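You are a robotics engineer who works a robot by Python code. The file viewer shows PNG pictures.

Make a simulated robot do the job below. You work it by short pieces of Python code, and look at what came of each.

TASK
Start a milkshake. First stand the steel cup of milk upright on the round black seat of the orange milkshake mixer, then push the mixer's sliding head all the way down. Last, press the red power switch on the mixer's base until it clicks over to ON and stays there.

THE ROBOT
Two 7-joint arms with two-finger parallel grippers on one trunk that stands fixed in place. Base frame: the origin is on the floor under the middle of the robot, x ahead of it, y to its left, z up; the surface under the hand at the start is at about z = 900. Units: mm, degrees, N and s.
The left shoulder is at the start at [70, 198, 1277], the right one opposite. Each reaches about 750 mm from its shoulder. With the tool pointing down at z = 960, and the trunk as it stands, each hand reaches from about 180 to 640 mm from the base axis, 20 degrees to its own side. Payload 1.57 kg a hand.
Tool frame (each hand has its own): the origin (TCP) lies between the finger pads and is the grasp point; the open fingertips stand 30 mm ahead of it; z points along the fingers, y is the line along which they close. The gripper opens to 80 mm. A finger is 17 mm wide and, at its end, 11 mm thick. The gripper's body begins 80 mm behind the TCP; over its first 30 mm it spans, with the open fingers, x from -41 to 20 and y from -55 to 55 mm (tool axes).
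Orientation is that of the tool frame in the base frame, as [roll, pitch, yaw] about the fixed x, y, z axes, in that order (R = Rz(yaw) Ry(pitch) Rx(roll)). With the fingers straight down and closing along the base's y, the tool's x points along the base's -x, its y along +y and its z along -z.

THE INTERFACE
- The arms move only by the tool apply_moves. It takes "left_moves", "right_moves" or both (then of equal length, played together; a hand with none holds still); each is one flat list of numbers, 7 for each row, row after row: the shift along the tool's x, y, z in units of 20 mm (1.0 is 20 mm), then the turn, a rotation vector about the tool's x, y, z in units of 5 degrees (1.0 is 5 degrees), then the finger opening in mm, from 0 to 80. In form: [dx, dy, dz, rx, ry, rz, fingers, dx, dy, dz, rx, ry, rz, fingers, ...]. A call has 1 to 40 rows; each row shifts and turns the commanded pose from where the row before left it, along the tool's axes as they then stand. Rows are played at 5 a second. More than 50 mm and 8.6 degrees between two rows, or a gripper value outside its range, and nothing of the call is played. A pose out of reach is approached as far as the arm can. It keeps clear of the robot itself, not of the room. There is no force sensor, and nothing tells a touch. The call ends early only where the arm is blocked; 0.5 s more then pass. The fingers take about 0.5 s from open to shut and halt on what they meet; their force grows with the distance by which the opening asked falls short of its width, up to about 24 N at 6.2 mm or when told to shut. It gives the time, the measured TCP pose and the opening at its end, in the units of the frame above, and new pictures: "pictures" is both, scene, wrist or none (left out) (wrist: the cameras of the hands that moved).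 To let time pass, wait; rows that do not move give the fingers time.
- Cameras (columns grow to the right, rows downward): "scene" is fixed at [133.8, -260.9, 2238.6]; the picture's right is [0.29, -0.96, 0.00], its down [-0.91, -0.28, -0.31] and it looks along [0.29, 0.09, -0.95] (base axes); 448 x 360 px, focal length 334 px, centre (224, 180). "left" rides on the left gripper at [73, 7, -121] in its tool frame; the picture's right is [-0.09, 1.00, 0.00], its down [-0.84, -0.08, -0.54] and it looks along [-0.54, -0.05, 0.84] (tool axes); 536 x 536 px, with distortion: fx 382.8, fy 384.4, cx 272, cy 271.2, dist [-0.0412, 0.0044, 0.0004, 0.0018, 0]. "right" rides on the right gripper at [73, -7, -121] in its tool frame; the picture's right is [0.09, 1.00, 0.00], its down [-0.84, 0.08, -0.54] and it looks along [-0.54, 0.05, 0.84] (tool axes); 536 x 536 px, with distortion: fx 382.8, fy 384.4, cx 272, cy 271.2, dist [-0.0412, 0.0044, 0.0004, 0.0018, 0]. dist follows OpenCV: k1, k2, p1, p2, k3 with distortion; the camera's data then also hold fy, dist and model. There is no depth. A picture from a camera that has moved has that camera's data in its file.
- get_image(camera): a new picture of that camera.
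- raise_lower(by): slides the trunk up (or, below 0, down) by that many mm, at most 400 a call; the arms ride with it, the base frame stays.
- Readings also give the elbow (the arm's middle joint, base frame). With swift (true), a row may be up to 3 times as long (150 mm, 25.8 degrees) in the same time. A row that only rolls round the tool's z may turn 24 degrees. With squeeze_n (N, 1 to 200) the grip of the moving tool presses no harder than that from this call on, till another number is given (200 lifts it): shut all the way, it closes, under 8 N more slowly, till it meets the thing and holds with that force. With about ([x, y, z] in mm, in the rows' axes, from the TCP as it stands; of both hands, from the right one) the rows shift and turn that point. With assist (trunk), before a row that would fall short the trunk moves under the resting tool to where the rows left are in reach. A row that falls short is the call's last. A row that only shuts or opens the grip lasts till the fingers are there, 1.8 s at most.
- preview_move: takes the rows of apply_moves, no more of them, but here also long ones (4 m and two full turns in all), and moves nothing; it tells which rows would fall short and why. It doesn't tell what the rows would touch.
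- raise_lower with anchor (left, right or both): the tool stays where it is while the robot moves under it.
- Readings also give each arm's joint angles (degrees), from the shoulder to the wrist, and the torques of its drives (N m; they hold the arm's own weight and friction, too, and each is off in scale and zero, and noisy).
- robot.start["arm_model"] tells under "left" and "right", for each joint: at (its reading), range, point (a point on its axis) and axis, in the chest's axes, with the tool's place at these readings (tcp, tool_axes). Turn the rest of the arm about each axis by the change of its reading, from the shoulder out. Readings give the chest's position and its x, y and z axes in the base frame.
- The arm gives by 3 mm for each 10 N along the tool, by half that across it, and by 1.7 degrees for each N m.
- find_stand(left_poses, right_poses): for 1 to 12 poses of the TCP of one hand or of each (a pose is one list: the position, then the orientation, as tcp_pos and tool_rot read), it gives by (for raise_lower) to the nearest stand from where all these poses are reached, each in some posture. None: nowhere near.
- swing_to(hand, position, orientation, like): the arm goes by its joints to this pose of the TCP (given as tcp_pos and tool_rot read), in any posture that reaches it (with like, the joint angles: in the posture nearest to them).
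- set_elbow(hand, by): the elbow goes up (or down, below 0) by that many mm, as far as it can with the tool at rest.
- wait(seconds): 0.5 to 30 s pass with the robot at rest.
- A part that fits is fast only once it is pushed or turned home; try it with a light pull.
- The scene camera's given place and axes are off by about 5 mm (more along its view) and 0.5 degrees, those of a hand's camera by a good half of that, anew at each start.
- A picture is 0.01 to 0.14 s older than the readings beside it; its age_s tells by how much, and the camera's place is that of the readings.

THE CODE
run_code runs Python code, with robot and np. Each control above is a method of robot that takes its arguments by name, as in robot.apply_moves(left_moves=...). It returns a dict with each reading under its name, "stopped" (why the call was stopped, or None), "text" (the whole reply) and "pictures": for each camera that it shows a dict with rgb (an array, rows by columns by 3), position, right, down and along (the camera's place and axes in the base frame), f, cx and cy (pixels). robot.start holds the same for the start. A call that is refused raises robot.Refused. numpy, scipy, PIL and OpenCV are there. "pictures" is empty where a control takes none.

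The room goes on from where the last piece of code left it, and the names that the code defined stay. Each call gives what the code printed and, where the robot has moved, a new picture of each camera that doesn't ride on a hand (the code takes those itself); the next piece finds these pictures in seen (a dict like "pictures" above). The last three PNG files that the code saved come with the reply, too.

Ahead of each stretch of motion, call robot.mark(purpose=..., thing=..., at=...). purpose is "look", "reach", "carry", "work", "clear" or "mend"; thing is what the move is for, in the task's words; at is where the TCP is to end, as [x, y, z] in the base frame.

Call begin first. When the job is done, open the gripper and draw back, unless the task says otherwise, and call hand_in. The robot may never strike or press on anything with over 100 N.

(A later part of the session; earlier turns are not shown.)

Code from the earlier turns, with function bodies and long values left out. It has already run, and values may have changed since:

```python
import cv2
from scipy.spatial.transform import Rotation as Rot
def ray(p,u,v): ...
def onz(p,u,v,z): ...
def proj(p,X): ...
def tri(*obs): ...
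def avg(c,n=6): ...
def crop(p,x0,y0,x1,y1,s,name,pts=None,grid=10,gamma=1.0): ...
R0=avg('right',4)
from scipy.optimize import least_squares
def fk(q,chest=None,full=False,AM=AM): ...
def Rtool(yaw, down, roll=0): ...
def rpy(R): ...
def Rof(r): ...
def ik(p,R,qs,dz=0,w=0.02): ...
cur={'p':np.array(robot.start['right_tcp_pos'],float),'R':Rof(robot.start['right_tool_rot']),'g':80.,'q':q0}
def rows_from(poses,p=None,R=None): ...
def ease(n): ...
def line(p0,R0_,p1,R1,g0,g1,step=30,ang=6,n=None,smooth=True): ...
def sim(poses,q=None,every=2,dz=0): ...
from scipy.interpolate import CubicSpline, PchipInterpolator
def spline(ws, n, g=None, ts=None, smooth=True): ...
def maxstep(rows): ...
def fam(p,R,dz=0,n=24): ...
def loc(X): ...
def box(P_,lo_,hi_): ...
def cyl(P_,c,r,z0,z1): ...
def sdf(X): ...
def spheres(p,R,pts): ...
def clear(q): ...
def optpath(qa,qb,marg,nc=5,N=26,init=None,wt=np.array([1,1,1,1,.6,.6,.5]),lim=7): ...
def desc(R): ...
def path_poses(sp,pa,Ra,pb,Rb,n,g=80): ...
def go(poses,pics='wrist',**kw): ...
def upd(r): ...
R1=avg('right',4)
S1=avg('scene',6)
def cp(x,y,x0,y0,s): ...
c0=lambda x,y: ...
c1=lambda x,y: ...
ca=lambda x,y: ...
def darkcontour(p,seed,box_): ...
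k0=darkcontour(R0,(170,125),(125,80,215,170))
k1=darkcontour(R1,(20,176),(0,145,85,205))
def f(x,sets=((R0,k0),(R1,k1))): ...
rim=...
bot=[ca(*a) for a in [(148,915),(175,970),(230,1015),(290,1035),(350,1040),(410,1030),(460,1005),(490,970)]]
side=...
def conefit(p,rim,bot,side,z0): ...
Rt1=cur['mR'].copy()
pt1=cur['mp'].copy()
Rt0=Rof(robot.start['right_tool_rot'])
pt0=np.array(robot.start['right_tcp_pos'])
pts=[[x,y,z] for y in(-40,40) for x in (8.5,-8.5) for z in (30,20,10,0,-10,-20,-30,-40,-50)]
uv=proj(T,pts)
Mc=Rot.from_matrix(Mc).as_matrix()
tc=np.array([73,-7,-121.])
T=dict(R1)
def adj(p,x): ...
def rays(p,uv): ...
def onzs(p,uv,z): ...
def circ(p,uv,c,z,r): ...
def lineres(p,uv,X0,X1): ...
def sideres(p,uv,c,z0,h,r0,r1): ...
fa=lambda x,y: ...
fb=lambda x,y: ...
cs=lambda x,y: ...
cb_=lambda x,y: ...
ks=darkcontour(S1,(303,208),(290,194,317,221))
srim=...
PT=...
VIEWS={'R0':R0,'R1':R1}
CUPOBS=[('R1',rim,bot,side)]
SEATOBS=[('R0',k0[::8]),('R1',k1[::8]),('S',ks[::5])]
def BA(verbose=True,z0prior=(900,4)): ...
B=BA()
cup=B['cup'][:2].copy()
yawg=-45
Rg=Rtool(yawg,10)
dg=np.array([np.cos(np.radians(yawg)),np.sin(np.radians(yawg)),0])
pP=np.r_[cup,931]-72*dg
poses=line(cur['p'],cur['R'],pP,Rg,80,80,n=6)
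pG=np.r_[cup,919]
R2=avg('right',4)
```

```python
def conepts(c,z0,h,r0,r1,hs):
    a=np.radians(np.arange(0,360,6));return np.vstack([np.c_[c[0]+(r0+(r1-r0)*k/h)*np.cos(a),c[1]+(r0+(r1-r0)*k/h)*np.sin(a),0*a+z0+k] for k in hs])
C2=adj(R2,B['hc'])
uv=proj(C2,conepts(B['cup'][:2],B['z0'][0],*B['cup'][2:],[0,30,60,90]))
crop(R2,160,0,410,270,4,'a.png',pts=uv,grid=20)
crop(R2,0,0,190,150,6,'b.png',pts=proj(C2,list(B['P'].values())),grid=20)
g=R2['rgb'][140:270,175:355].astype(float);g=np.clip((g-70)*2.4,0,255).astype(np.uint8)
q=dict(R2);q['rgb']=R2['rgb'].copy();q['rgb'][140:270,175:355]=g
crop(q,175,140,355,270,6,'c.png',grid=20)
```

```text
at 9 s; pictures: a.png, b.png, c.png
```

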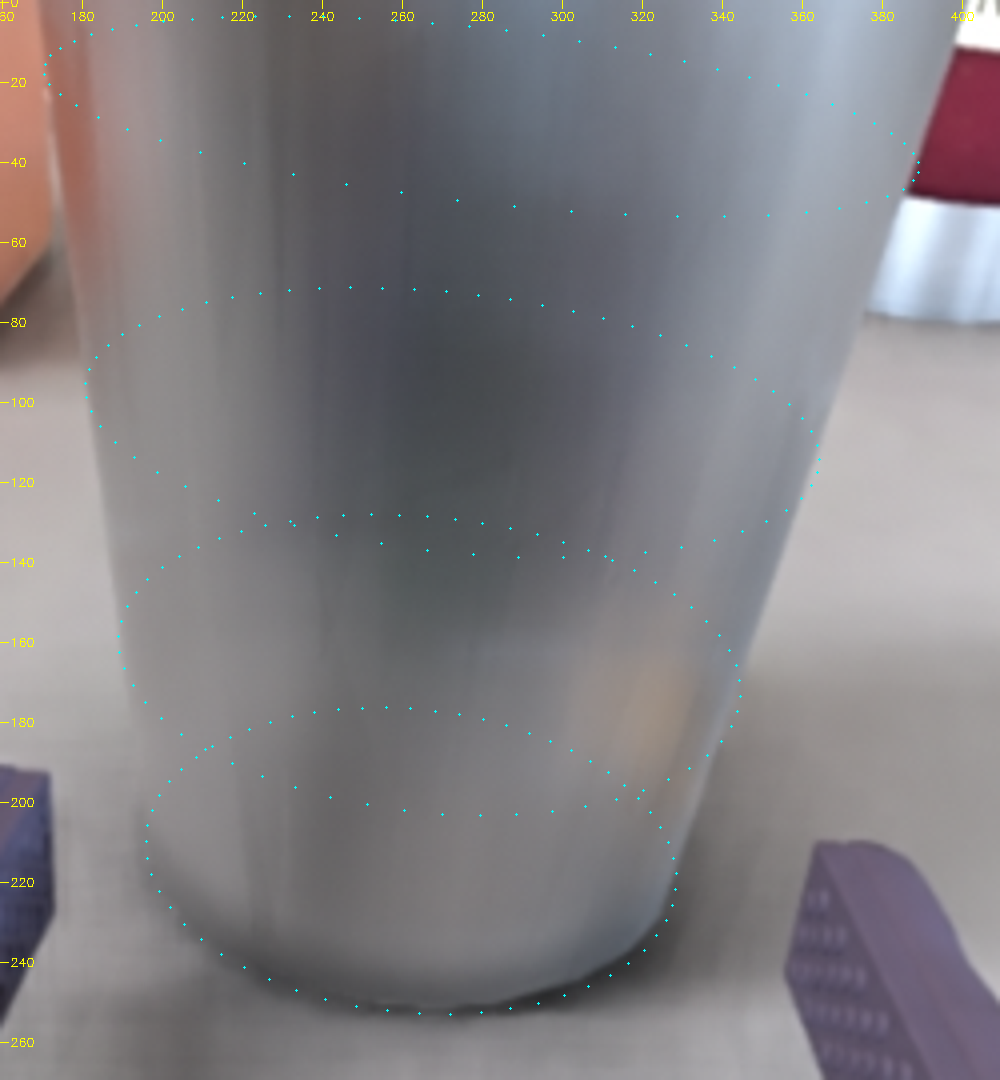

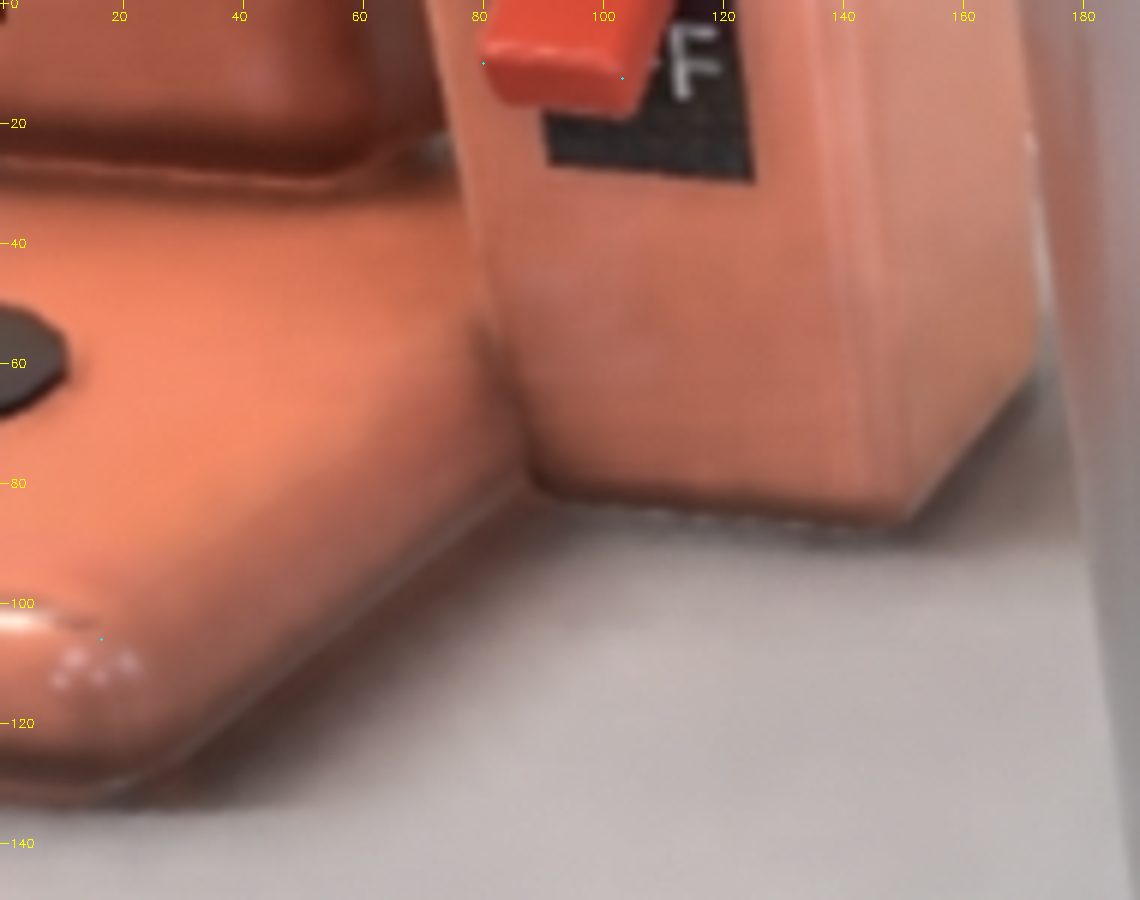

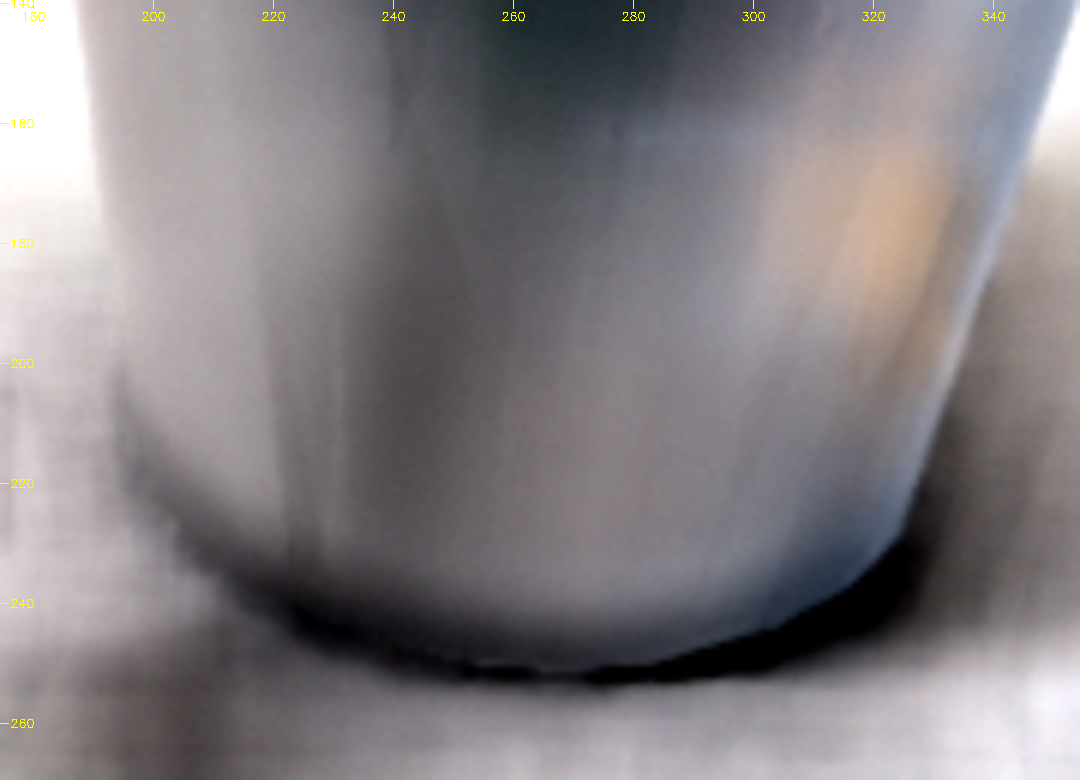

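```python
a2=lambda x,y:cp(x,y,160,0,4);b2=lambda x,y:cp(x,y,0,0,6);c2=lambda x,y:cp(x,y,175,140,6)
VIEWS['R2']=R2
CUPOBS=[('R1',rim,bot,side),('R2',[],[c2(*a) for a in [(330,636),(450,662),(550,672),(660,661),(770,629),(850,585),(900,535)]],
  [a2(*a) for a in [(44,40),(66,200),(84,360),(102,510),(120,650),(955,48),(908,195),(866,315),(808,500),(760,630)]]+[c2(1000,240),c2(945,400),c2(912,500)])]
PT['labelBR']={'R1':c1(798,544),'R2':b2(756,184)}
PT['baseFR']['R2']=b2(100,635)
PT['tipL']['R2']=b2(481,52);PT['tipR']['R2']=b2(620,66)
SEATOBS.append(('R2',[b2(5,304),b2(45,317),b2(69,350),b2(55,388),b2(5,417)]))
B=BA()
h,r0,r1=B['cup'][2:]
for k in (10,20,25,30,40): print(k,2*(r0+(r1-r0)*k/h))
C2=B['cams']['R2'];C1=B['cams']['R1']
print('edge',onzs(C2,[(30,280),(200,296),(500,317)],B['z0'][0])@[.7071,-.7071,0],onzs(C1,[fa(350,920),fb(0,950),fb(340,973)],B['z0'][0])@[.7071,-.7071,0])
print('cup in tool',cur['mR'].T@(np.r_[B['cup'][:2],919]-cur['mp']))
C0=B['cams']['R0']
for z in range(1090,1150,10): print(z,onz(C0,119,175.5,z),onz(B['cams']['S'],316,194.3,z))
```

```text
hc [ 1.92  1.91  0.18 -0.24  0.17 -0.21] +- [0.31 0.54 1.49 0.14 0.11 0.11]
sc [-0.58  0.03  3.79 -0.06 -0.18  0.09] +- [3.72 3.75 4.85 0.18 0.16 0.31]
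cup [ 254.46 -559.19  149.34   36.36   48.02] +- [1.3  1.29 0.9  0.42 0.35]
z0 [899.24] +- [1.54]
seat [ 516.17 -472.15  922.42   44.18] +- [1.64 0.83 1.49 0.22]
fing [41.    8.15 29.97] +- [0.42 0.18 0.67]
rms 0.5005226845544145
label TL [ 481.97 -575.11 1000.49]
label TR [ 462.53 -594.82 1000.58]
tipR [ 446.8  -571.06  961.01]
tipL [ 458.29 -558.97  961.26]
rootL [ 476.4  -576.53  974.73]
rootR [ 464.71 -588.79  974.71]
boxFR [ 457.11 -608.36 1008.4 ]
boxFL [ 494.24 -570.59 1008.59]
baseFR [ 422.25 -490.77  915.94]
plateR [ 454.64 -445.76  917.59]
labelBR [ 464.81 -595.7   943.15]
10 74.28758565424927
20 75.84916056400934
25 76.62994801888938
30 77.41073547376942
40 78.9723103835295
edge [507.1 506.2 508.2] [507.8 506.6 507. ]
cup in tool [ 1.3 -0.9 73.5]
1090 [ 528.1 -486.  1090. ] [ 527.8 -478.  1090. ]
1100 [ 524.3 -482.2 1100. ] [ 524.4 -476.1 1100. ]
1110 [ 520.5 -478.4 1110. ] [ 521.  -474.2 1110. ]
1120 [ 516.7 -474.6 1120. ] [ 517.5 -472.3 1120. ]
1130 [ 512.9 -470.8 1130. ] [ 514.1 -470.4 1130. ]
1140 [ 509.1 -467.  1140. ] [ 510.7 -468.5 1140. ]
at 9 s; pictures: none, as the robot has not moved
```

```python
cup=B['cup'][:2].copy();seat=B['seat'][:3].copy()
pG=np.r_[cup+[0.7,0.3],919.3]
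mid=pG-45*dg+[0,0,2]
ws=[[*cur['p'],yawg,10,0],[*mid,yawg,10,0],[*pG,yawg,10,0]]
poses=spline(ws,7,80)
r=go(poses)
R3=avg('right',3);C3=adj(R3,B['hc'])
uv=proj(C3,conepts(B['cup'][:2],B['z0'][0],*B['cup'][2:],[0,28,60,90]))
crop(R3,0,0,536,536,2,'a.png',pts=uv,grid=40)
print('cup in tool',cur['mR'].T@(np.r_[B['cup'][:2],919]-cur['mp']))
```

```text
stopped None t 10.4 tcp [ 253.7 -557.7  918.4] rot [179.2, -80.2, -44.0] err [-1.5  1.2 -0.9] [ 0.2  0.2 -0.2] g 80.1
 q [ -8.7  86.7 -81.8  91.3 -45.2 -83.7  -3.1] tau [2.03, 9.42, 1.4, -0.9, -0.1, -0.84, -0.14] elbow [67.3, -448.5, 1236.9] chest [2.2, -0.5, 1280.3]
cup in tool [0.9 0.5 1.5]
at 10 s; pictures: scene, a.png
```

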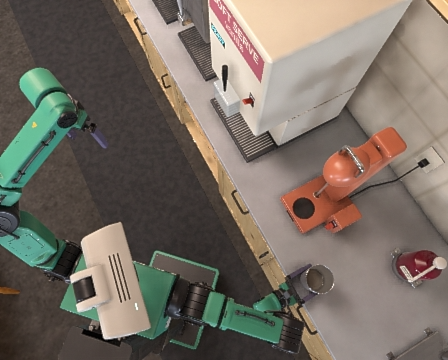

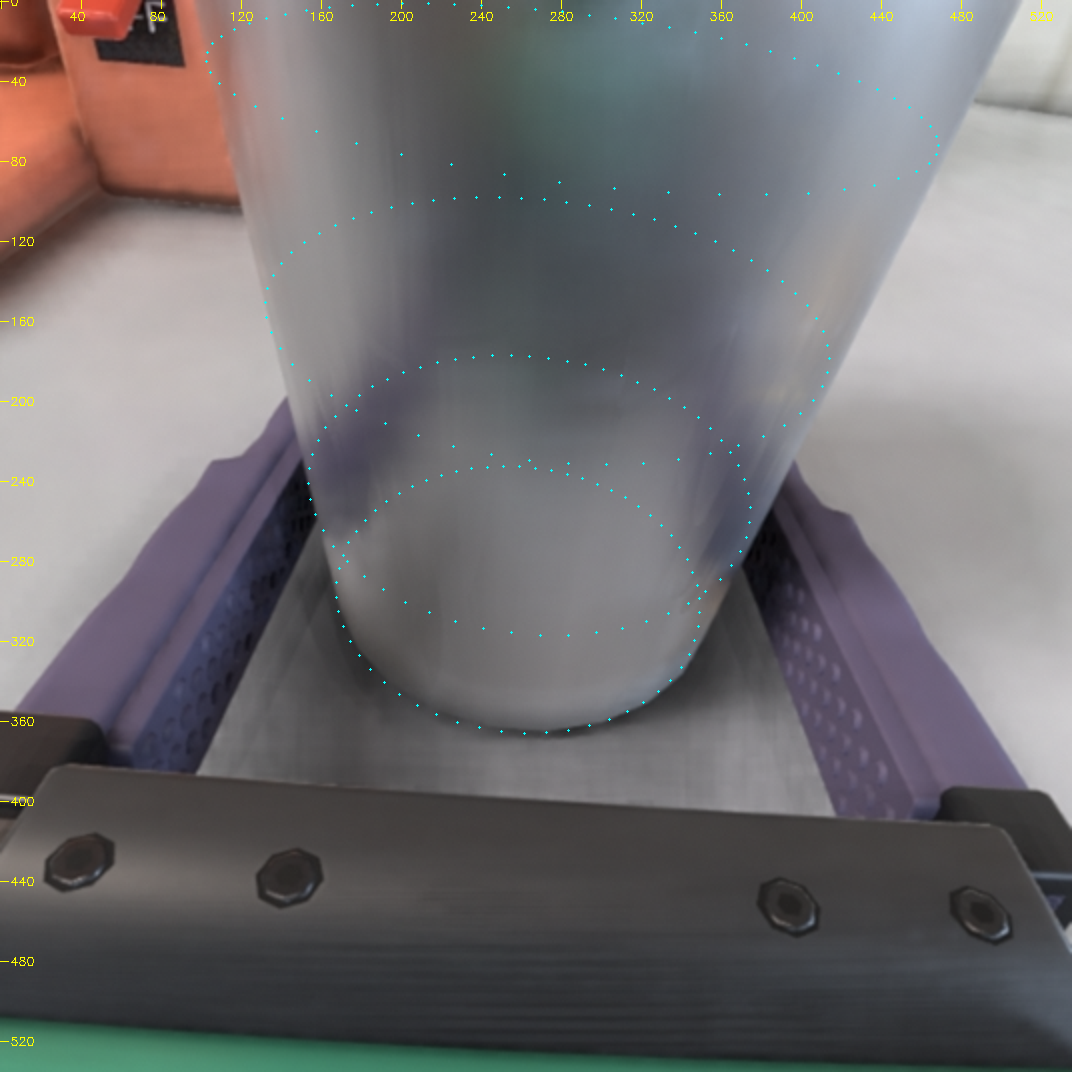

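```python
r=go([(cur['p'],cur['R'],0)],pics='none')
pgrasp=cur['mp'].copy();Rgrasp=cur['mR'].copy()
if 70<r['right_gripper_width']<79:
    robot.mark(purpose='carry',thing='steel cup of milk',at=[float(seat[0]),float(seat[1]),941.])
    r=go(line(cur['p'],cur['R'],cur['p']+[0,0,42],cur['R'],0,0,n=5))
R4=avg('right',3);C4=adj(R4,B['hc'])
cone_t=(conepts(B['cup'][:2],B['z0'][0],*B['cup'][2:],[0,28,60,90])-pgrasp)@Rgrasp
uv=proj(adj(T,B['hc']),cone_t)
crop(R4,0,0,536,536,2,'a.png',pts=uv,grid=40)
```

```text
stopped None t 11.3 tcp [ 253.6 -557.7  918.5] rot [179.5, -79.7, -44.4] err [-1.6  1.2 -0.8] [ 0.1 -0.3 -0.1] g 75.0
 q [ -8.7  86.9 -81.8  91.5 -45.2 -83.5  -3.1] tau [2.63, 10.74, 2.53, -0.52, -0.16, -1.25, -0.21] elbow [68.7, -445.6, 1235.2] chest [2.0, -0.7, 1280.3]
stopped None t 12.7 tcp [ 253.4 -559.2  961.2] rot [179.5, -79.7, -44.2] err [-1.8 -0.3 -0.1] [ 0.3 -0.3 -0.1] g 75.0
 q [ -9.4  97.  -82.3 102.1 -44.  -84.9  -2.5] tau [3.18, 10.62, 2.27, -0.86, -0.17, -1.81, -0.17] elbow [73.9, -453.2, 1275.9] chest [2.1, -1.7, 1280.5]
at 13 s; pictures: scene, a.png
```

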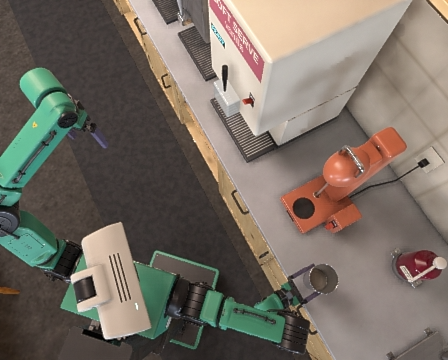

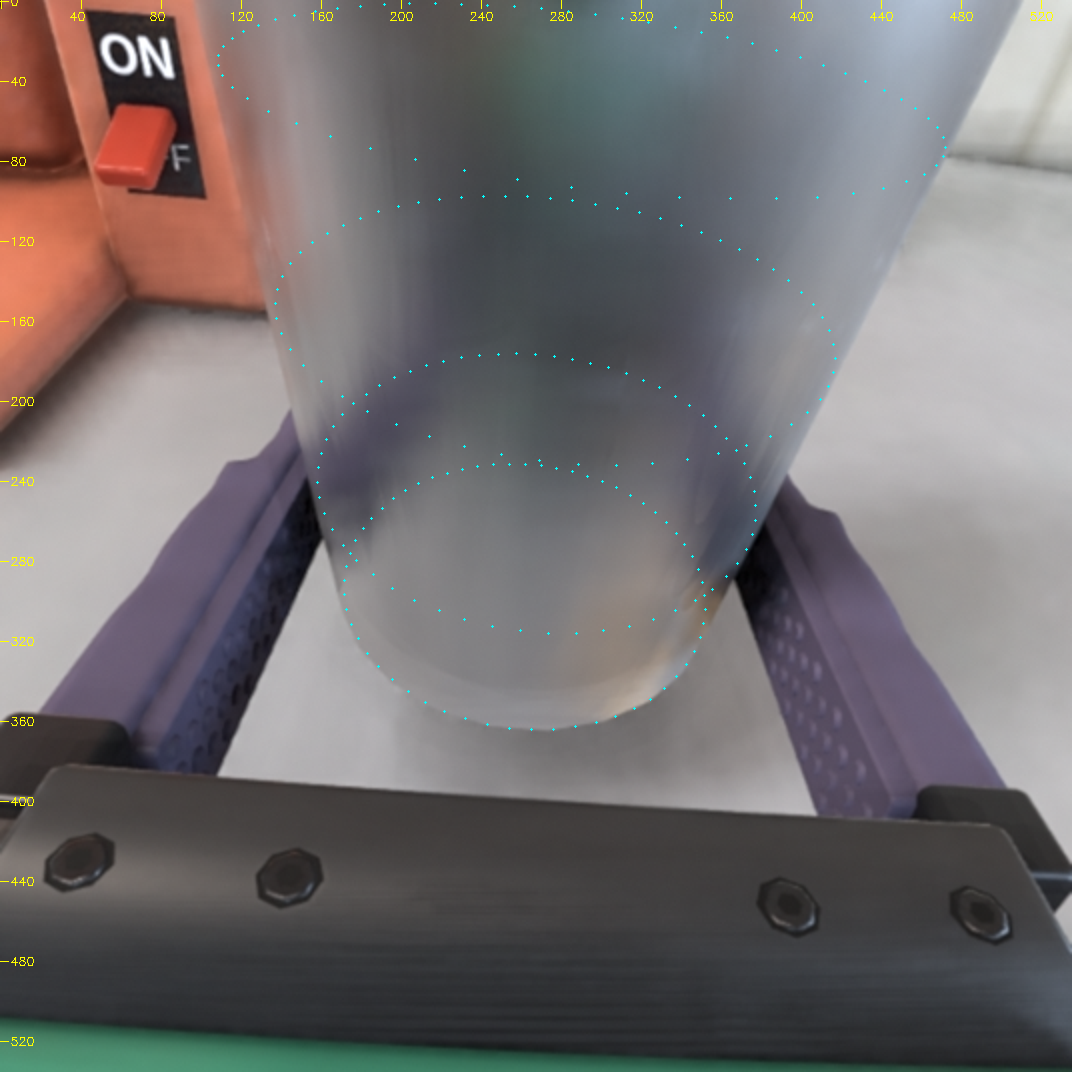

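```python
d=B['P']['label TL']-B['P']['label TR'];d2=B['P']['boxFL']-B['P']['boxFR'];print(np.degrees(np.arctan2(d[1],d[0])),np.degrees(np.arctan2(d2[1],d2[0])))
ya=-44.6;A=np.array([np.cos(np.radians(ya)),np.sin(np.radians(ya)),0]);L=np.array([-A[1],A[0],0])
def W(a,l,z): return np.array([seat[0],seat[1],z])+a*A+l*L
print(loc(cur['p']),{k:loc(v)[0] for k,v in B['P'].items()})
off=np.r_[B['cup'][:2]-pgrasp[:2],0];print(off)
pS=W(0,0,954)-off+[1,0,0]
ws=[[*cur['p'],yawg,10,0],[*W(-112,-140,963),yawg,10,0],[*W(-70,-35,962),yawg,10,0],[*pS,yawg,10,0]]
ws=np.array(ws);dd=np.r_[0,np.cumsum(np.linalg.norm(np.diff(ws[:,:3],axis=0),axis=1))];csp=CubicSpline(dd/dd[-1],ws[:,:3],bc_type='natural')
n=18;t=np.arange(1,n+1)/n;t=0.15*t+0.85*(3*t**2-2*t**3)
poses=[(csp(u),Rg,0) for u in t]
print(loc(np.array([p[0] for p in poses])));print(maxstep(rows_from(poses)))
pv=robot.preview_move(right_moves=rows_from(poses));print(pv['text'])
if pv['text'].startswith('every row'):
    r=go(poses)
    R5=avg('right',3);C5=adj(R5,B['hc'])
    a=np.radians(np.arange(0,360,4));sc=np.c_[seat[0]+B['seat'][3]*np.cos(a),seat[1]+B['seat'][3]*np.sin(a),0*a+seat[2]]
    crop(R5,0,0,536,536,2,'a.png',pts=np.vstack([uv,proj(C5,sc)]),grid=40)
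    S5=avg('scene',4);crop(S5,260,120,410,250,7,'b.png')
```

```text
45.40252983558329 45.48806318810249
[[-124.9 -245.   961.3]] {'label TL': array([  47.9,  -97.3, 1000.5]), 'label TR': array([  47.9, -125. , 1000.6]), 'tipR': array([  20.1, -119.1,  961. ]), 'tipL': array([  19.8, -102.5,  961.3]), 'rootL': array([  45. , -102.2,  974.7]), 'rootR': array([  45.3, -119.2,  974.7]), 'boxFR': array([  53.6, -138.4, 1008.4]), 'boxFL': array([  53.5,  -85.5, 1008.6]), 'baseFR': array([-53.8, -79.2, 915.9]), 'plateR': array([-62.3, -24.4, 917.6]), 'labelBR': array([  50.2, -124. ,  943.1])}
[ 0.9 -1.5  0. ]
[[-124.5 -240.4  961.4]
 [-123.6 -231.8  961.5]
 [-122.4 -219.6  961.7]
 [-120.7 -204.2  961.9]
 [-118.6 -186.2  962.2]
 [-116.  -165.9  962.6]
 [-112.6 -143.7  962.9]
 [-108.3 -119.9  963.3]
 [-102.5  -95.9  963.6]
 [ -94.7  -73.   963.6]
 [ -84.3  -52.8  963.1]
 [ -71.4  -36.3  962.1]
 [ -56.3  -24.1  960.6]
 [ -40.7  -15.1  958.8]
 [ -26.3   -8.6  957.1]
 [ -14.3   -3.8  955.6]
 [  -5.6   -0.6  954.6]
 [  -0.9    1.2  954. ]]
(np.float64(24.746995166109997), np.float64(6.987688191228861e-15))
every row is in reach
stopped None t 16.8 tcp [ 514.6 -470.2  952.9] rot [179.5, -79.8, -44.5] err [-1.7  0.5 -1.1] [-0.  -0.2 -0.1] g 75.0
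 q [ 21.5  59.8 -65.6  79.4 -35.2 -66.6 -49.4] tau [9.7, 7.02, 6.95, 0.79, -1.12, -1.13, -0.18] elbow [136.7, -400.3, 1143.4] chest [4.2, -1.9, 1279.5]
at 17 s; pictures: scene, a.png, b.png
```

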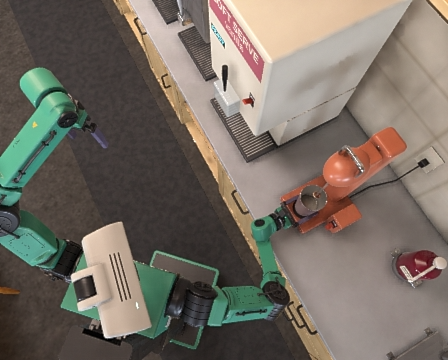

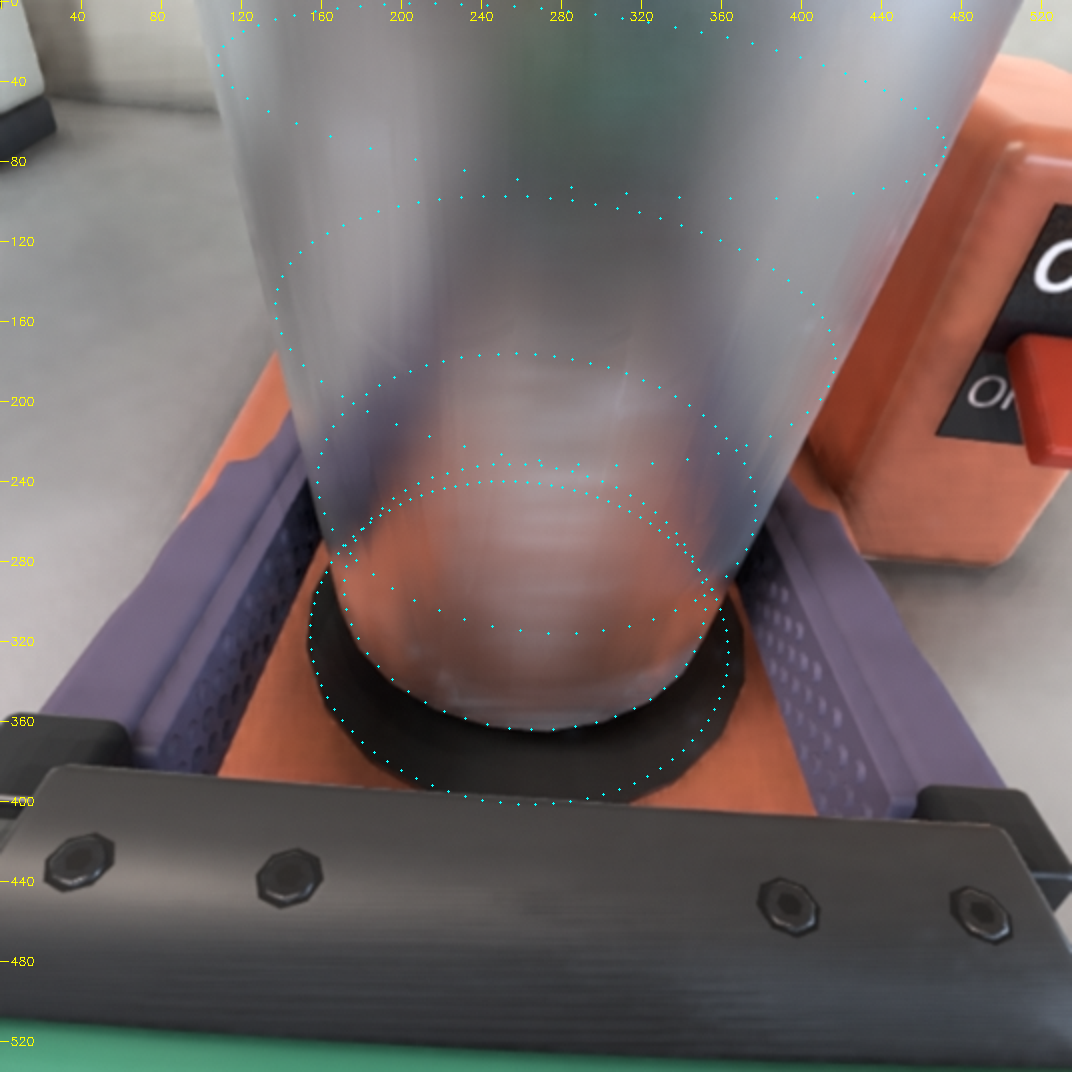

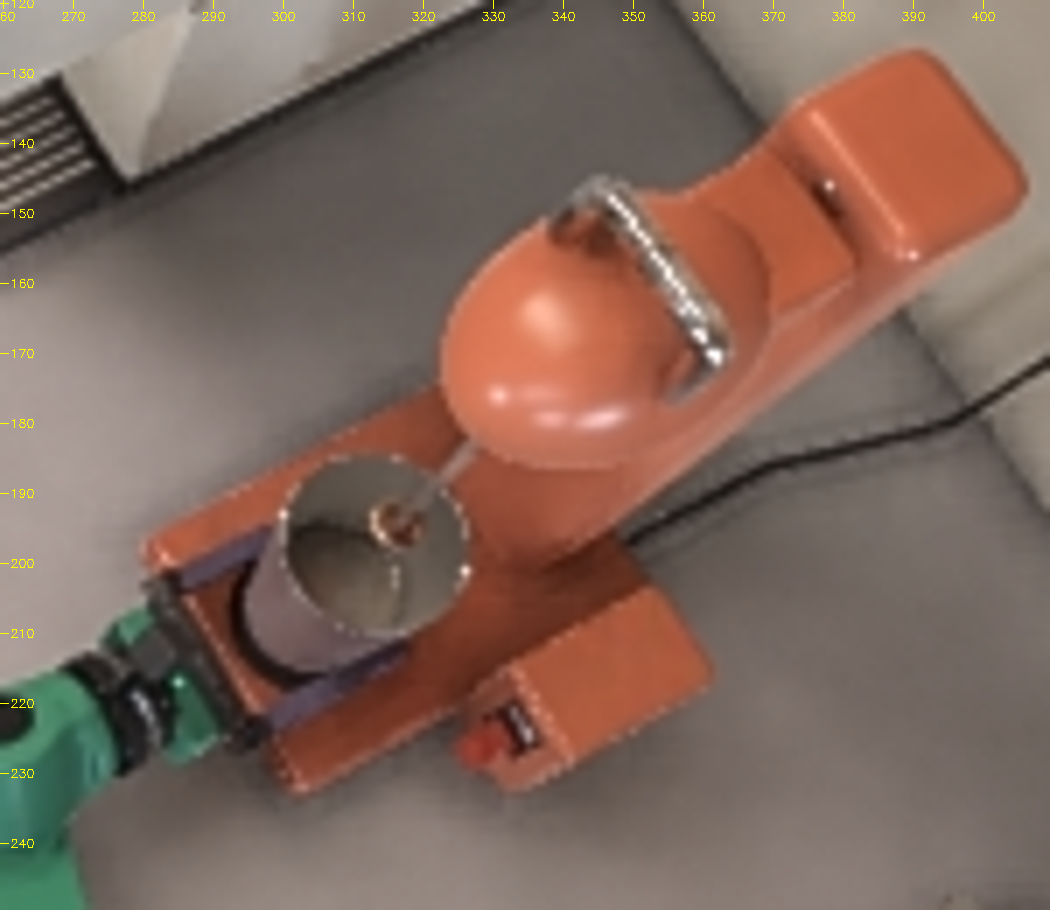

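```python
crop(R5,140,270,390,410,4,'a.png',grid=20,gamma=0.6)
crop(R5,400,20,536,300,4,'b.png',grid=20)
crop(R4,0,0,140,170,6,'c.png',grid=20)
a=R5['rgb'].astype(float);ch=a[...,0]-a[...,2]
k5=[]
for y in range(296,392,6):
    row=ch[y]
    xs=[x for x in range(135,230) if row[x]>25>=row[x+1]]
    if xs: x=xs[0];k5.append((x+(row[x]-25)/(row[x]-row[x+1]),y))
for y in range(320,398,6):
    row=ch[y]
    xs=[x for x in range(395,300,-1) if row[x]>25>=row[x-1]]
    if xs: x=xs[0];k5.append((x-(row[x]-25)/(row[x]-row[x-1]),y))
print(np.array(k5).T)
```

```text
[[157.1 155.8 155.1 154.6 153.9 154.4 156.1 158.  160.  161.9 165.5 170.2
  175.3 180.3 186.  195.7 371.1 371.2 371.5 371.2 368.9 366.4 363.9 361.5
  358.3 352.3 346.2 340.2 331.3]
 [296.  302.  308.  314.  320.  326.  332.  338.  344.  350.  356.  362.
  368.  374.  380.  386.  320.  326.  332.  338.  344.  350.  356.  362.
  368.  374.  380.  386.  392. ]]
at 17 s; pictures: a.png, b.png, c.png
```

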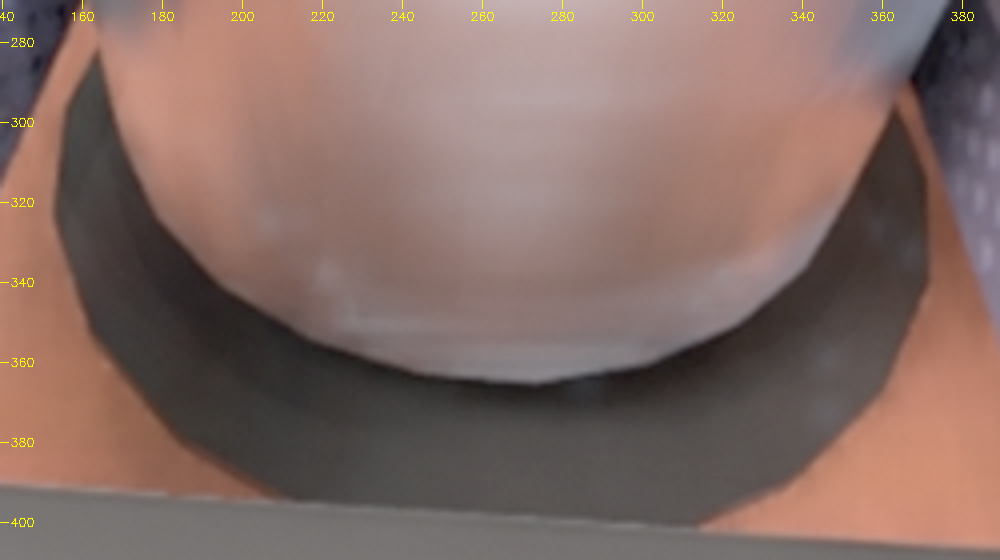

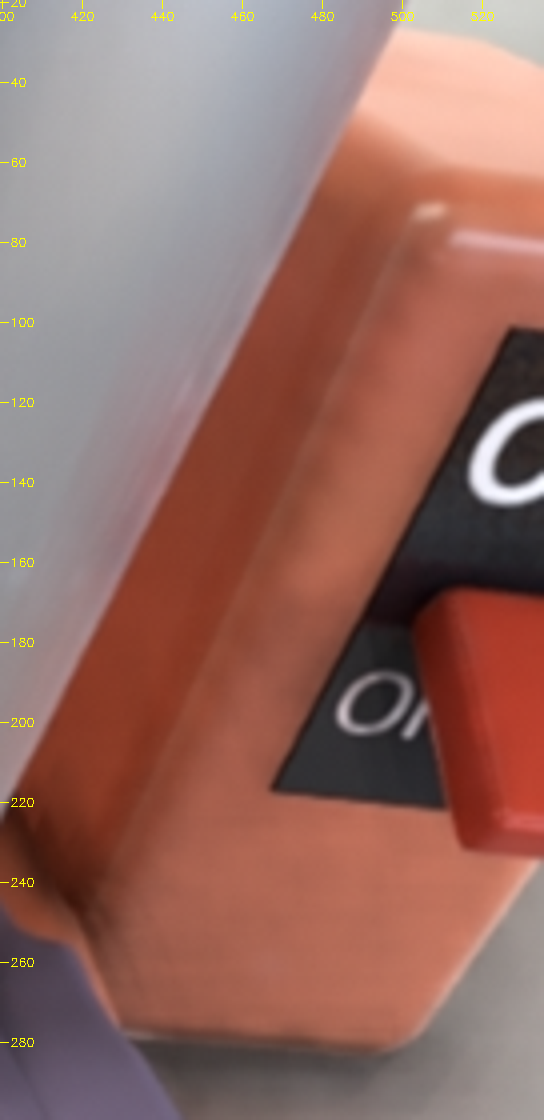

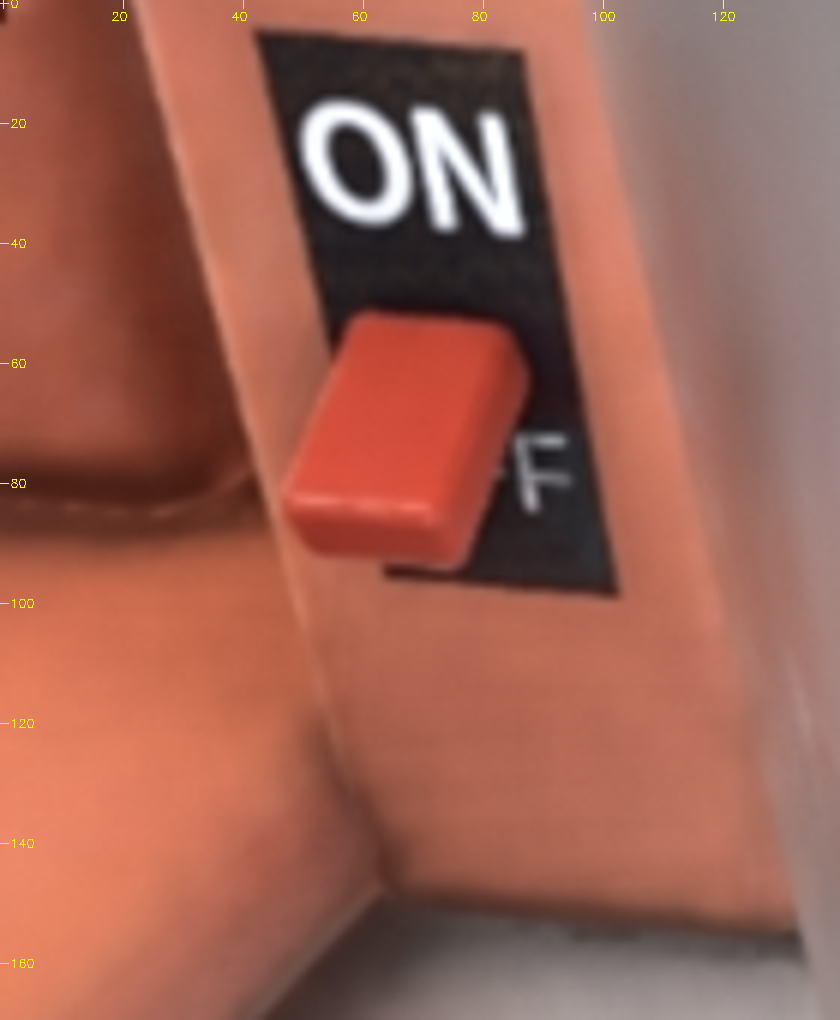

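```python
b5=lambda x,y:cp(x,y,400,20,4);c4=lambda x,y:cp(x,y,0,0,6)
VIEWS['R4']=R4;VIEWS['R5']=R5
PT['label TL'].update({'R4':c4(255,30),'R5':b5(509,327)});PT['label TR']['R4']=c4(524,50);PT['labelBR']['R4']=c4(620,598)
PT['labelBL']={'R5':b5(271,791),'R4':c4(384,576),'R2':b2(549,165)}
PT['tipL']['R4']=c4(286,497);PT['tipR']['R4']=c4(440,515);PT['rootL']['R4']=c4(355,312);PT['rootR']['R4']=c4(505,323)
SEATOBS.append(('R5',k5))
B=BA()
seat=B['seat'][:3].copy()
print({k:loc(v)[0] for k,v in B['P'].items()})
# cup foot in the tool frame now, from the picture
a5=lambda x,y:cp(x,y,140,270,4)
foot=[a5(*a) for a in [(160,220),(222,290),(312,342),(420,374),(535,384),(648,363),(738,323),(805,265)]]
C5=B['cams']['R5'];print('seat-only cup foot fit')
for rr in (36,36.4,37):
    s=least_squares(lambda x:circ(C5,foot,x[:2],x[2],rr),[515,-472,933]);print(rr,s.x,np.std(s.fun))
print('by grasp', cur['mp']+cur['mR']@Rgrasp.T@(np.r_[B['cup'][:2],B['z0'][0]]-pgrasp))
```

```text
hc [ 2.1   2.49  1.25  0.04  0.1  -0.16] +- [0.29 0.49 1.39 0.11 0.1  0.09]
sc [-0.37 -0.1   8.82 -0.16 -0.18  0.05] +- [3.71 3.76 4.41 0.17 0.16 0.3 ]
cup [ 254.   -558.22  148.02   35.82   47.78] +- [1.23 1.24 0.79 0.38 0.33]
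z0 [900.88] +- [1.39]
seat [ 513.11 -471.07  925.31   44.22] +- [0.9  0.78 0.99 0.17]
fing [40.69  8.08 30.07] +- [0.4  0.18 0.65]
rms 0.5647792254731285
label TL [ 480.37 -573.86 1001.8 ]
label TR [ 460.55 -593.6  1001.96]
tipR [ 444.51 -569.42  963.52]
tipL [ 456.01 -557.71  963.85]
rootL [ 474.24 -575.23  976.22]
rootR [ 462.51 -587.12  976.38]
boxFR [ 455.1  -606.78 1010.  ]
boxFL [ 491.99 -569.22 1010.21]
baseFR [ 420.08 -490.12  918.37]
plateR [ 452.28 -445.44  919.98]
labelBR [ 461.18 -593.48  945.99]
labelBL [ 480.02 -573.28  946.43]
{'label TL': array([  48.9,  -96.2, 1001.8]), 'label TR': array([  48.6, -124.1, 1002. ]), 'tipR': array([  20.2, -118.2,  963.5]), 'tipL': array([  20.2, -101.8,  963.8]), 'rootL': array([  45.5, -101.5,  976.2]), 'rootR': array([  45.5, -118.2,  976.4]), 'boxFR': array([  54. , -137.4, 1010. ]), 'boxFL': array([  53.9,  -84.7, 1010.2]), 'baseFR': array([-52.9, -78.9, 918.4]), 'plateR': array([-61.3, -24.5, 920. ]), 'labelBR': array([  49. , -123.6,  946. ]), 'labelBL': array([ 48.2, -96. , 946.4])}
seat-only cup foot fit
36 [ 514.8 -470.3  936.3] 0.23991888023772984
36.4 [ 515.6 -471.1  935.1] 0.23991888239020345
37 [ 516.8 -472.4  933.3] 0.2399188855390973
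by grasp [ 515.  -470.7  935.3]
at 17 s; pictures: none, as the robot has not moved
```

```python
pD=cur['p']+[-1.7,-0.5,-11.2]
robot.mark(purpose='carry',thing='steel cup of milk',at=[float(v) for v in pD])
r=go(line(cur['p'],Rg,pD,Rg,0,0,n=4))
R6=avg('right',3)
crop(R6,0,0,536,536,2,'a.png',pts=uv,grid=40)
```

```text
stopped None t 18.1 tcp [ 513.4 -470.7  945.7] rot [179.6, -80.0, -44.5] err [-1.2  0.5  2.9] [ 0.1  0.  -0.1] g 74.8
 q [ 21.4  58.3 -66.   76.7 -36.4 -66.  -47.9] tau [5.94, 4.39, 3.74, 0.66, 0.32, -0.01, -0.29] elbow [137.0, -398.8, 1138.5] chest [2.2, 0.1, 1279.4]
at 18 s; pictures: scene, a.png
```

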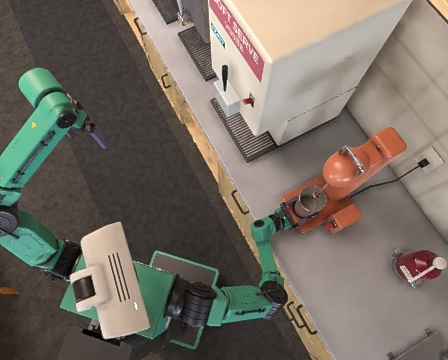

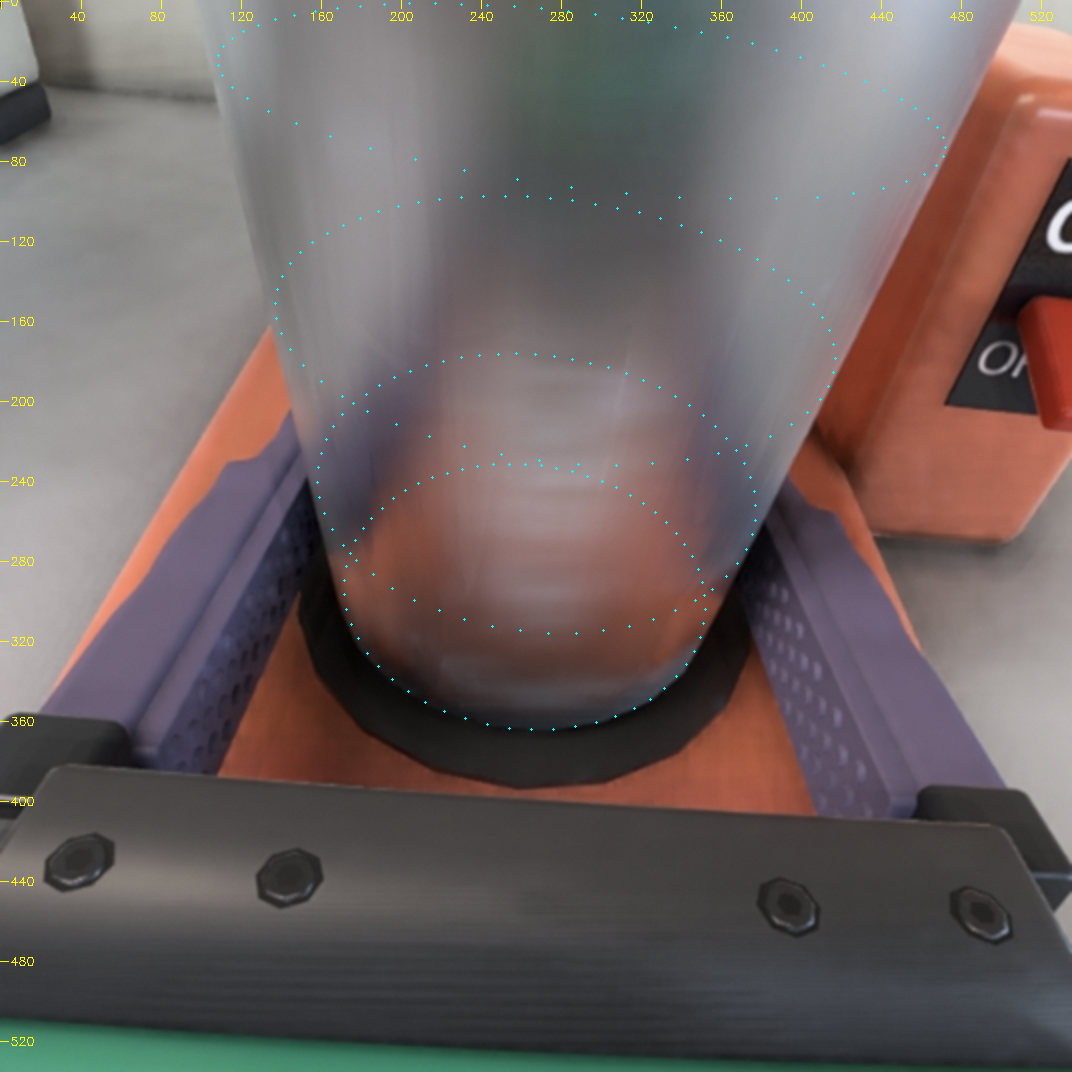

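```python
CS=B['cams']['S']
def onL(p,u,v,l=0):
    o,d=ray(p,u,v);t=(l-(o-W(0,0,0))@L)/(d@L);return loc(o+t*d)[0]
def onA(p,u,v,a=0):
    o,d=ray(p,u,v);t=(a-(o-W(0,0,0))@A)/(d@A);return loc(o+t*d)[0]
print('disc',onL(CS,316,194.3),onA(CS,316,194.3),onA(B['cams']['R0'],119,175.5))
print('handle',onL(CS,353.6,158.6),onA(CS,353.6,158.6))
print('dome',onL(CS,346,166.4),onA(CS,346,166.4))
print('col top',onL(CS,390.5,141.5))
C0=B['cams']['R0']
print('chuck bottom',onA(C0,34,262))
C1=B['cams']['R1']
print('column foot',loc(onz(C1,*c1(250,435),926)),loc(onz(C1,*c1(515,450),926)))
```

```text
disc [  -3.5    0.  1134.9] [   0.     1.  1125.6] [  -0.    -0.5 1126.9]
handle [  12.3    0.  1447.6] [   0.    -3.3 1470. ]
dome [  13.9    0.  1388.3] [  -0.    -3.7 1415.6]
col top [ 155.     0.  1399.3]
chuck bottom [  -0.     0.2 1274.4]
column foot [[125.2  34.3 926. ]] [[129.2 -30.6 926. ]]
at 18 s; pictures: none, as the robot has not moved
```

```python
headz=[1290,1475]
def sdf(X):
    l=loc(X)
    return np.c_[box(l,[-195,-1500,0],[600,1500,901]),box(l,[-125,230,1100],[600,700,1700]),np.minimum(box(l,[-62,-85,900],[200,85,927]),box(l,[18,-142,900],[150,-80,1014])),
      np.minimum(cyl(l,np.array([10,0.]),65,*headz),cyl(l,np.array([0,0.]),18,1000,1300)),box(l,[110,-50,900],[200,50,1440]),cyl(X,seat[:2],48,925,1078),box(X,[-150,-140,0],[130,140,1450])]
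pR=cur['p']-98*dg+[0,0,4]
qR,e,_=ik(pR,Rg,cur['q']);print(qR,e,clear(qR).min(0))
yawp=-12;Rp=Rtool(yawp,15);dp=np.array([np.cos(np.radians(yawp)),np.sin(np.radians(yawp)),0])
H=W(10,0,1452)
pT=H-125*dp+[0,0,45]
fam(pT,Rp,n=20)
```

```text
[ 12.7  61.8 -67.8  96.4 -37.9 -83.4 -49.4] 0.0040768885890131185 [ 18.3 212.8   8.5  77.6 172.9  27.1 149.8]
   [  44.7   84.5   26.3   94.2 -106.6   87.1    5.6] el [  95.2 -447.3 1286.7] margin 28.0
   [  18.1   87.3   50.2   94.1 -103.6   84.3    6.3] el [  83.3 -448.  1291.9] margin 31.0
   [ 128.6   92.2  -62.6   93.9 -101.    81.8    6.9] el [  73.1 -448.1 1296.7] margin 33.0
   [149.5 -21.8  83.2  93.9 -79.8 -81.  112.4] el [ 189.5 -130.4 1487.7] margin 1.0
   [ 109.2   -3.5   37.6   99.   -35.9 -114.   132.4] el [ 298.7 -199.1 1380.2] margin 1.0
   [ 109.1   -3.5   37.6   99.   -35.9 -114.   132.4] el [ 298.7 -199.1 1380.2] margin 1.0
   [ 46.  146.  -31.9  99.6 -32.7  33.8 -15.2] el [ -57.2 -349.3 1432.7] margin 1.0
   [  72.6   50.3   11.3  114.8   42.8 -114.  -168.6] el [ 225.6 -393.3 1257. ] margin 1.0
   [ 112.1   95.9  -52.4  118.3   76.3  -79.7 -150. ] el [  59.5 -448.2 1291.7] margin 22.0
   [  83.8  101.5  -27.8  118.5   80.6  -73.6 -148.8] el [  35.1 -444.9 1305.9] margin 23.0
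   [  79.3  103.6  -24.5  118.5   82.   -71.5 -148.5] el [  27.2 -443.  1311.1] margin 24.0
   [  50.3  142.5  -18.5  117.6  113.8  -36.  -154.2] el [ -62.1 -356.6 1420.9] margin 5.0
   [109.5  -6.   55.  114.9 137.2 114.  -72.1] el [ 300.5 -193.9 1375.9] margin 1.0
   [109.5  -6.   55.  114.8 137.2 114.  -72. ] el [ 300.5 -193.9 1375.9] margin 1.0
at 18 s; pictures: none, as the robot has not moved
```

```python
cand={}
for yawp in (-28,-15):
    Rp=Rtool(yawp,15);dp=np.array([np.cos(np.radians(yawp)),np.sin(np.radians(yawp)),0])
    pT=H-120*dp+[0,0,45]
    qT,e,_=ik(pT,Rp,np.array([80,95,-40,118,60,-80,-135.]));print(yawp,pT,qT,e)
    sp,c=optpath(qR,qT,np.array([40,60,40,45,50,45,50]))
    print(c)
    for t in np.linspace(0,1,11):
        q=sp(t);p,R=fk(q);print(round(t,2),q,loc(p)[0],np.array(desc(R)),round(np.degrees(np.arcsin(R[2,1]))),clear(q).min(0))
    poses=line(cur['p'],Rg,pR,Rg,80,80,n=6)+path_poses(sp,pR,Rg,pT,Rp,22)
    rows=rows_from(poses);print(maxstep(rows));print(robot.preview_move(right_moves=rows)['text'])
    cand[yawp]=(sp,pT,Rp,poses)
```

```text
-28 [ 414.3 -421.8 1497. ] [  92.5   81.1  -36.8  123.2   52.5  -97.7 -133. ] 0.007320360707235982
700.3616440204902
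0.0 [ 12.7  61.8 -67.8  96.4 -37.9 -83.4 -49.4] [-96.9   1.7 946.8] [-45.  10.] 0 [ 18.3 212.8   8.5  77.6 172.9  27.1 149.8]
0.1 [ 17.5  66.4 -67.6 112.3 -26.7 -92.6 -58.7] [-114.4   11.9  998.2] [-49.1  14.7] 0 [ 78.7 178.4  58.9  72.9 187.7  42.6 140.7]
0.2 [ 24.7  70.8 -65.5 124.3 -14.1 -98.4 -66.9] [-118.7   20.7 1052.2] [-51.2  19.8] 1 [130.8 151.6 108.9  76.4 191.7  46.4 144.7]
0.3 [  34.1   74.4  -61.9  131.8    0.8 -102.3  -74.3] [-114.8   25.6 1106.7] [-52.5  25. ] 2 [183.  140.9 145.   72.9 188.2  46.8 156.3]
0.4 [  45.    77.2  -57.2  135.5   17.4 -105.3  -81.3] [-109.3   25.3 1162. ] [-52.9  30.2] 2 [236.5 137.2 176.5  68.6 183.6  78.  168.8]
0.5 [  56.1   79.8  -52.1  137.    33.2 -107.3  -88.1] [-108.7   20.4 1219.4] [-50.8  34.3] 1 [293.2 143.9 218.6  68.5 184.8 127.2 174.4]
0.6 [  66.3   82.6  -47.2  137.6   45.7 -108.2  -95.1] [-114.2   10.4 1277.1] [-46.2  35.8] -1 [336.1 160.4 267.1  43.2 192.8 182.1 170.9]
0.7 [  75.    84.7  -43.   137.    53.8 -108.1 -102.9] [-121.5   -2.6 1333.3] [-40.9  34. ] -2 [349.8 174.5 317.8  43.6 199.3 237.7 155.9]
0.8 [  82.2   85.1  -39.7  135.    56.7 -107.2 -111.9] [-125.5  -15.6 1388.9] [-36.2  29. ] -2 [357.4 186.2 370.2  47.8 199.  294.2 147.5]
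0.9 [  88.    83.7  -37.7  130.7   55.3 -104.4 -122.1] [-121.8  -26.7 1443.8] [-32.4  22.2] -1 [361.2 196.4 394.5  45.3 191.4 350.7 154.7]
1.0 [  92.5   81.1  -36.8  123.2   52.5  -97.7 -133. ] [-105.   -34.3 1497. ] [-28.  15.] 0 [364.1 203.1 391.7  34.5 178.1 359.5 181.9]
(np.float64(34.44101709890525), np.float64(3.5329827686293855))
every row is in reach
-15 [ 404.3 -447.  1497. ] [  88.8   96.4  -32.1  119.7   73.6  -78.7 -145. ] 0.003000985195339887
778.0732255844487
0.0 [ 12.7  61.8 -67.8  96.4 -37.9 -83.4 -49.4] [-96.9   1.7 946.8] [-45.  10.] 0 [ 18.3 212.8   8.5  77.6 172.9  27.1 149.8]
0.1 [ 17.   66.6 -66.6 112.9 -26.  -92.6 -60.3] [-114.2   11.7  999.7] [-49.3  15.2] 1 [ 79.9 177.6  59.5  72.7 187.6  42.6 141.1]
0.2 [ 23.7  71.1 -63.3 125.1 -12.7 -98.4 -69.8] [-118.1   19.9 1055.3] [-51.5  20.8] 3 [132.1 151.5 110.2  75.8 191.5  45.8 146.1]
0.3 [  32.8   74.8  -58.4  132.6    3.3 -102.6  -78.5] [-114.    23.2 1111.8] [-53.   26.4] 4 [185.5 142.5 146.9  72.3 188.3  48.8 158.5]
0.4 [  43.6   77.8  -52.6  136.1   21.2 -106.   -86.6] [-109.2   20.3 1169.1] [-53.4  32. ] 5 [240.3 141.7 181.3  68.9 184.9  83.3 171.1]
0.5 [  54.5   81.   -46.5  137.3   37.9 -107.9  -94.6] [-109.8   12.3 1228.6] [-50.9  36.4] 5 [298.7 152.6 226.4  70.4 188.1 133.6 176.1]
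0.6 [  64.3   84.8  -40.9  137.4   51.1 -107.8 -102.9] [-115.7   -0.9 1287.8] [-45.3  37.7] 3 [342.5 172.4 277.1  40.8 194.8 191.  171. ]
0.7 [  72.7   88.9  -36.3  136.3   60.6 -105.3 -111.8] [-121.8  -17.3 1343.7] [-38.3  35.7] 2 [359.2 188.8 327.5  46.5 196.2 247.8 159.6]
0.8 [  79.8   92.8  -33.2  133.3   66.8  -99.7 -121.9] [-122.8  -34.3 1396.9] [-30.8  31. ] 1 [370.1 204.2 376.5  49.3 192.8 302.5 164.1]
0.9 [  85.3   95.6  -31.8  127.9   70.6  -90.9 -133.1] [-114.9  -49.3 1448.4] [-23.1  23.9] 0 [375.5 218.1 424.7  45.7 180.7 355.2 188.4]
1.0 [  88.8   96.4  -32.1  119.7   73.6  -78.7 -145. ] [ -94.3  -59.3 1497. ] [-15.  15.] 0 [376.3 227.6 437.9  34.5 163.6 404.4 224.3]
(np.float64(35.910931000554044), np.float64(4.365355536781267))
every row is in reach
at 18 s; pictures: scene
```

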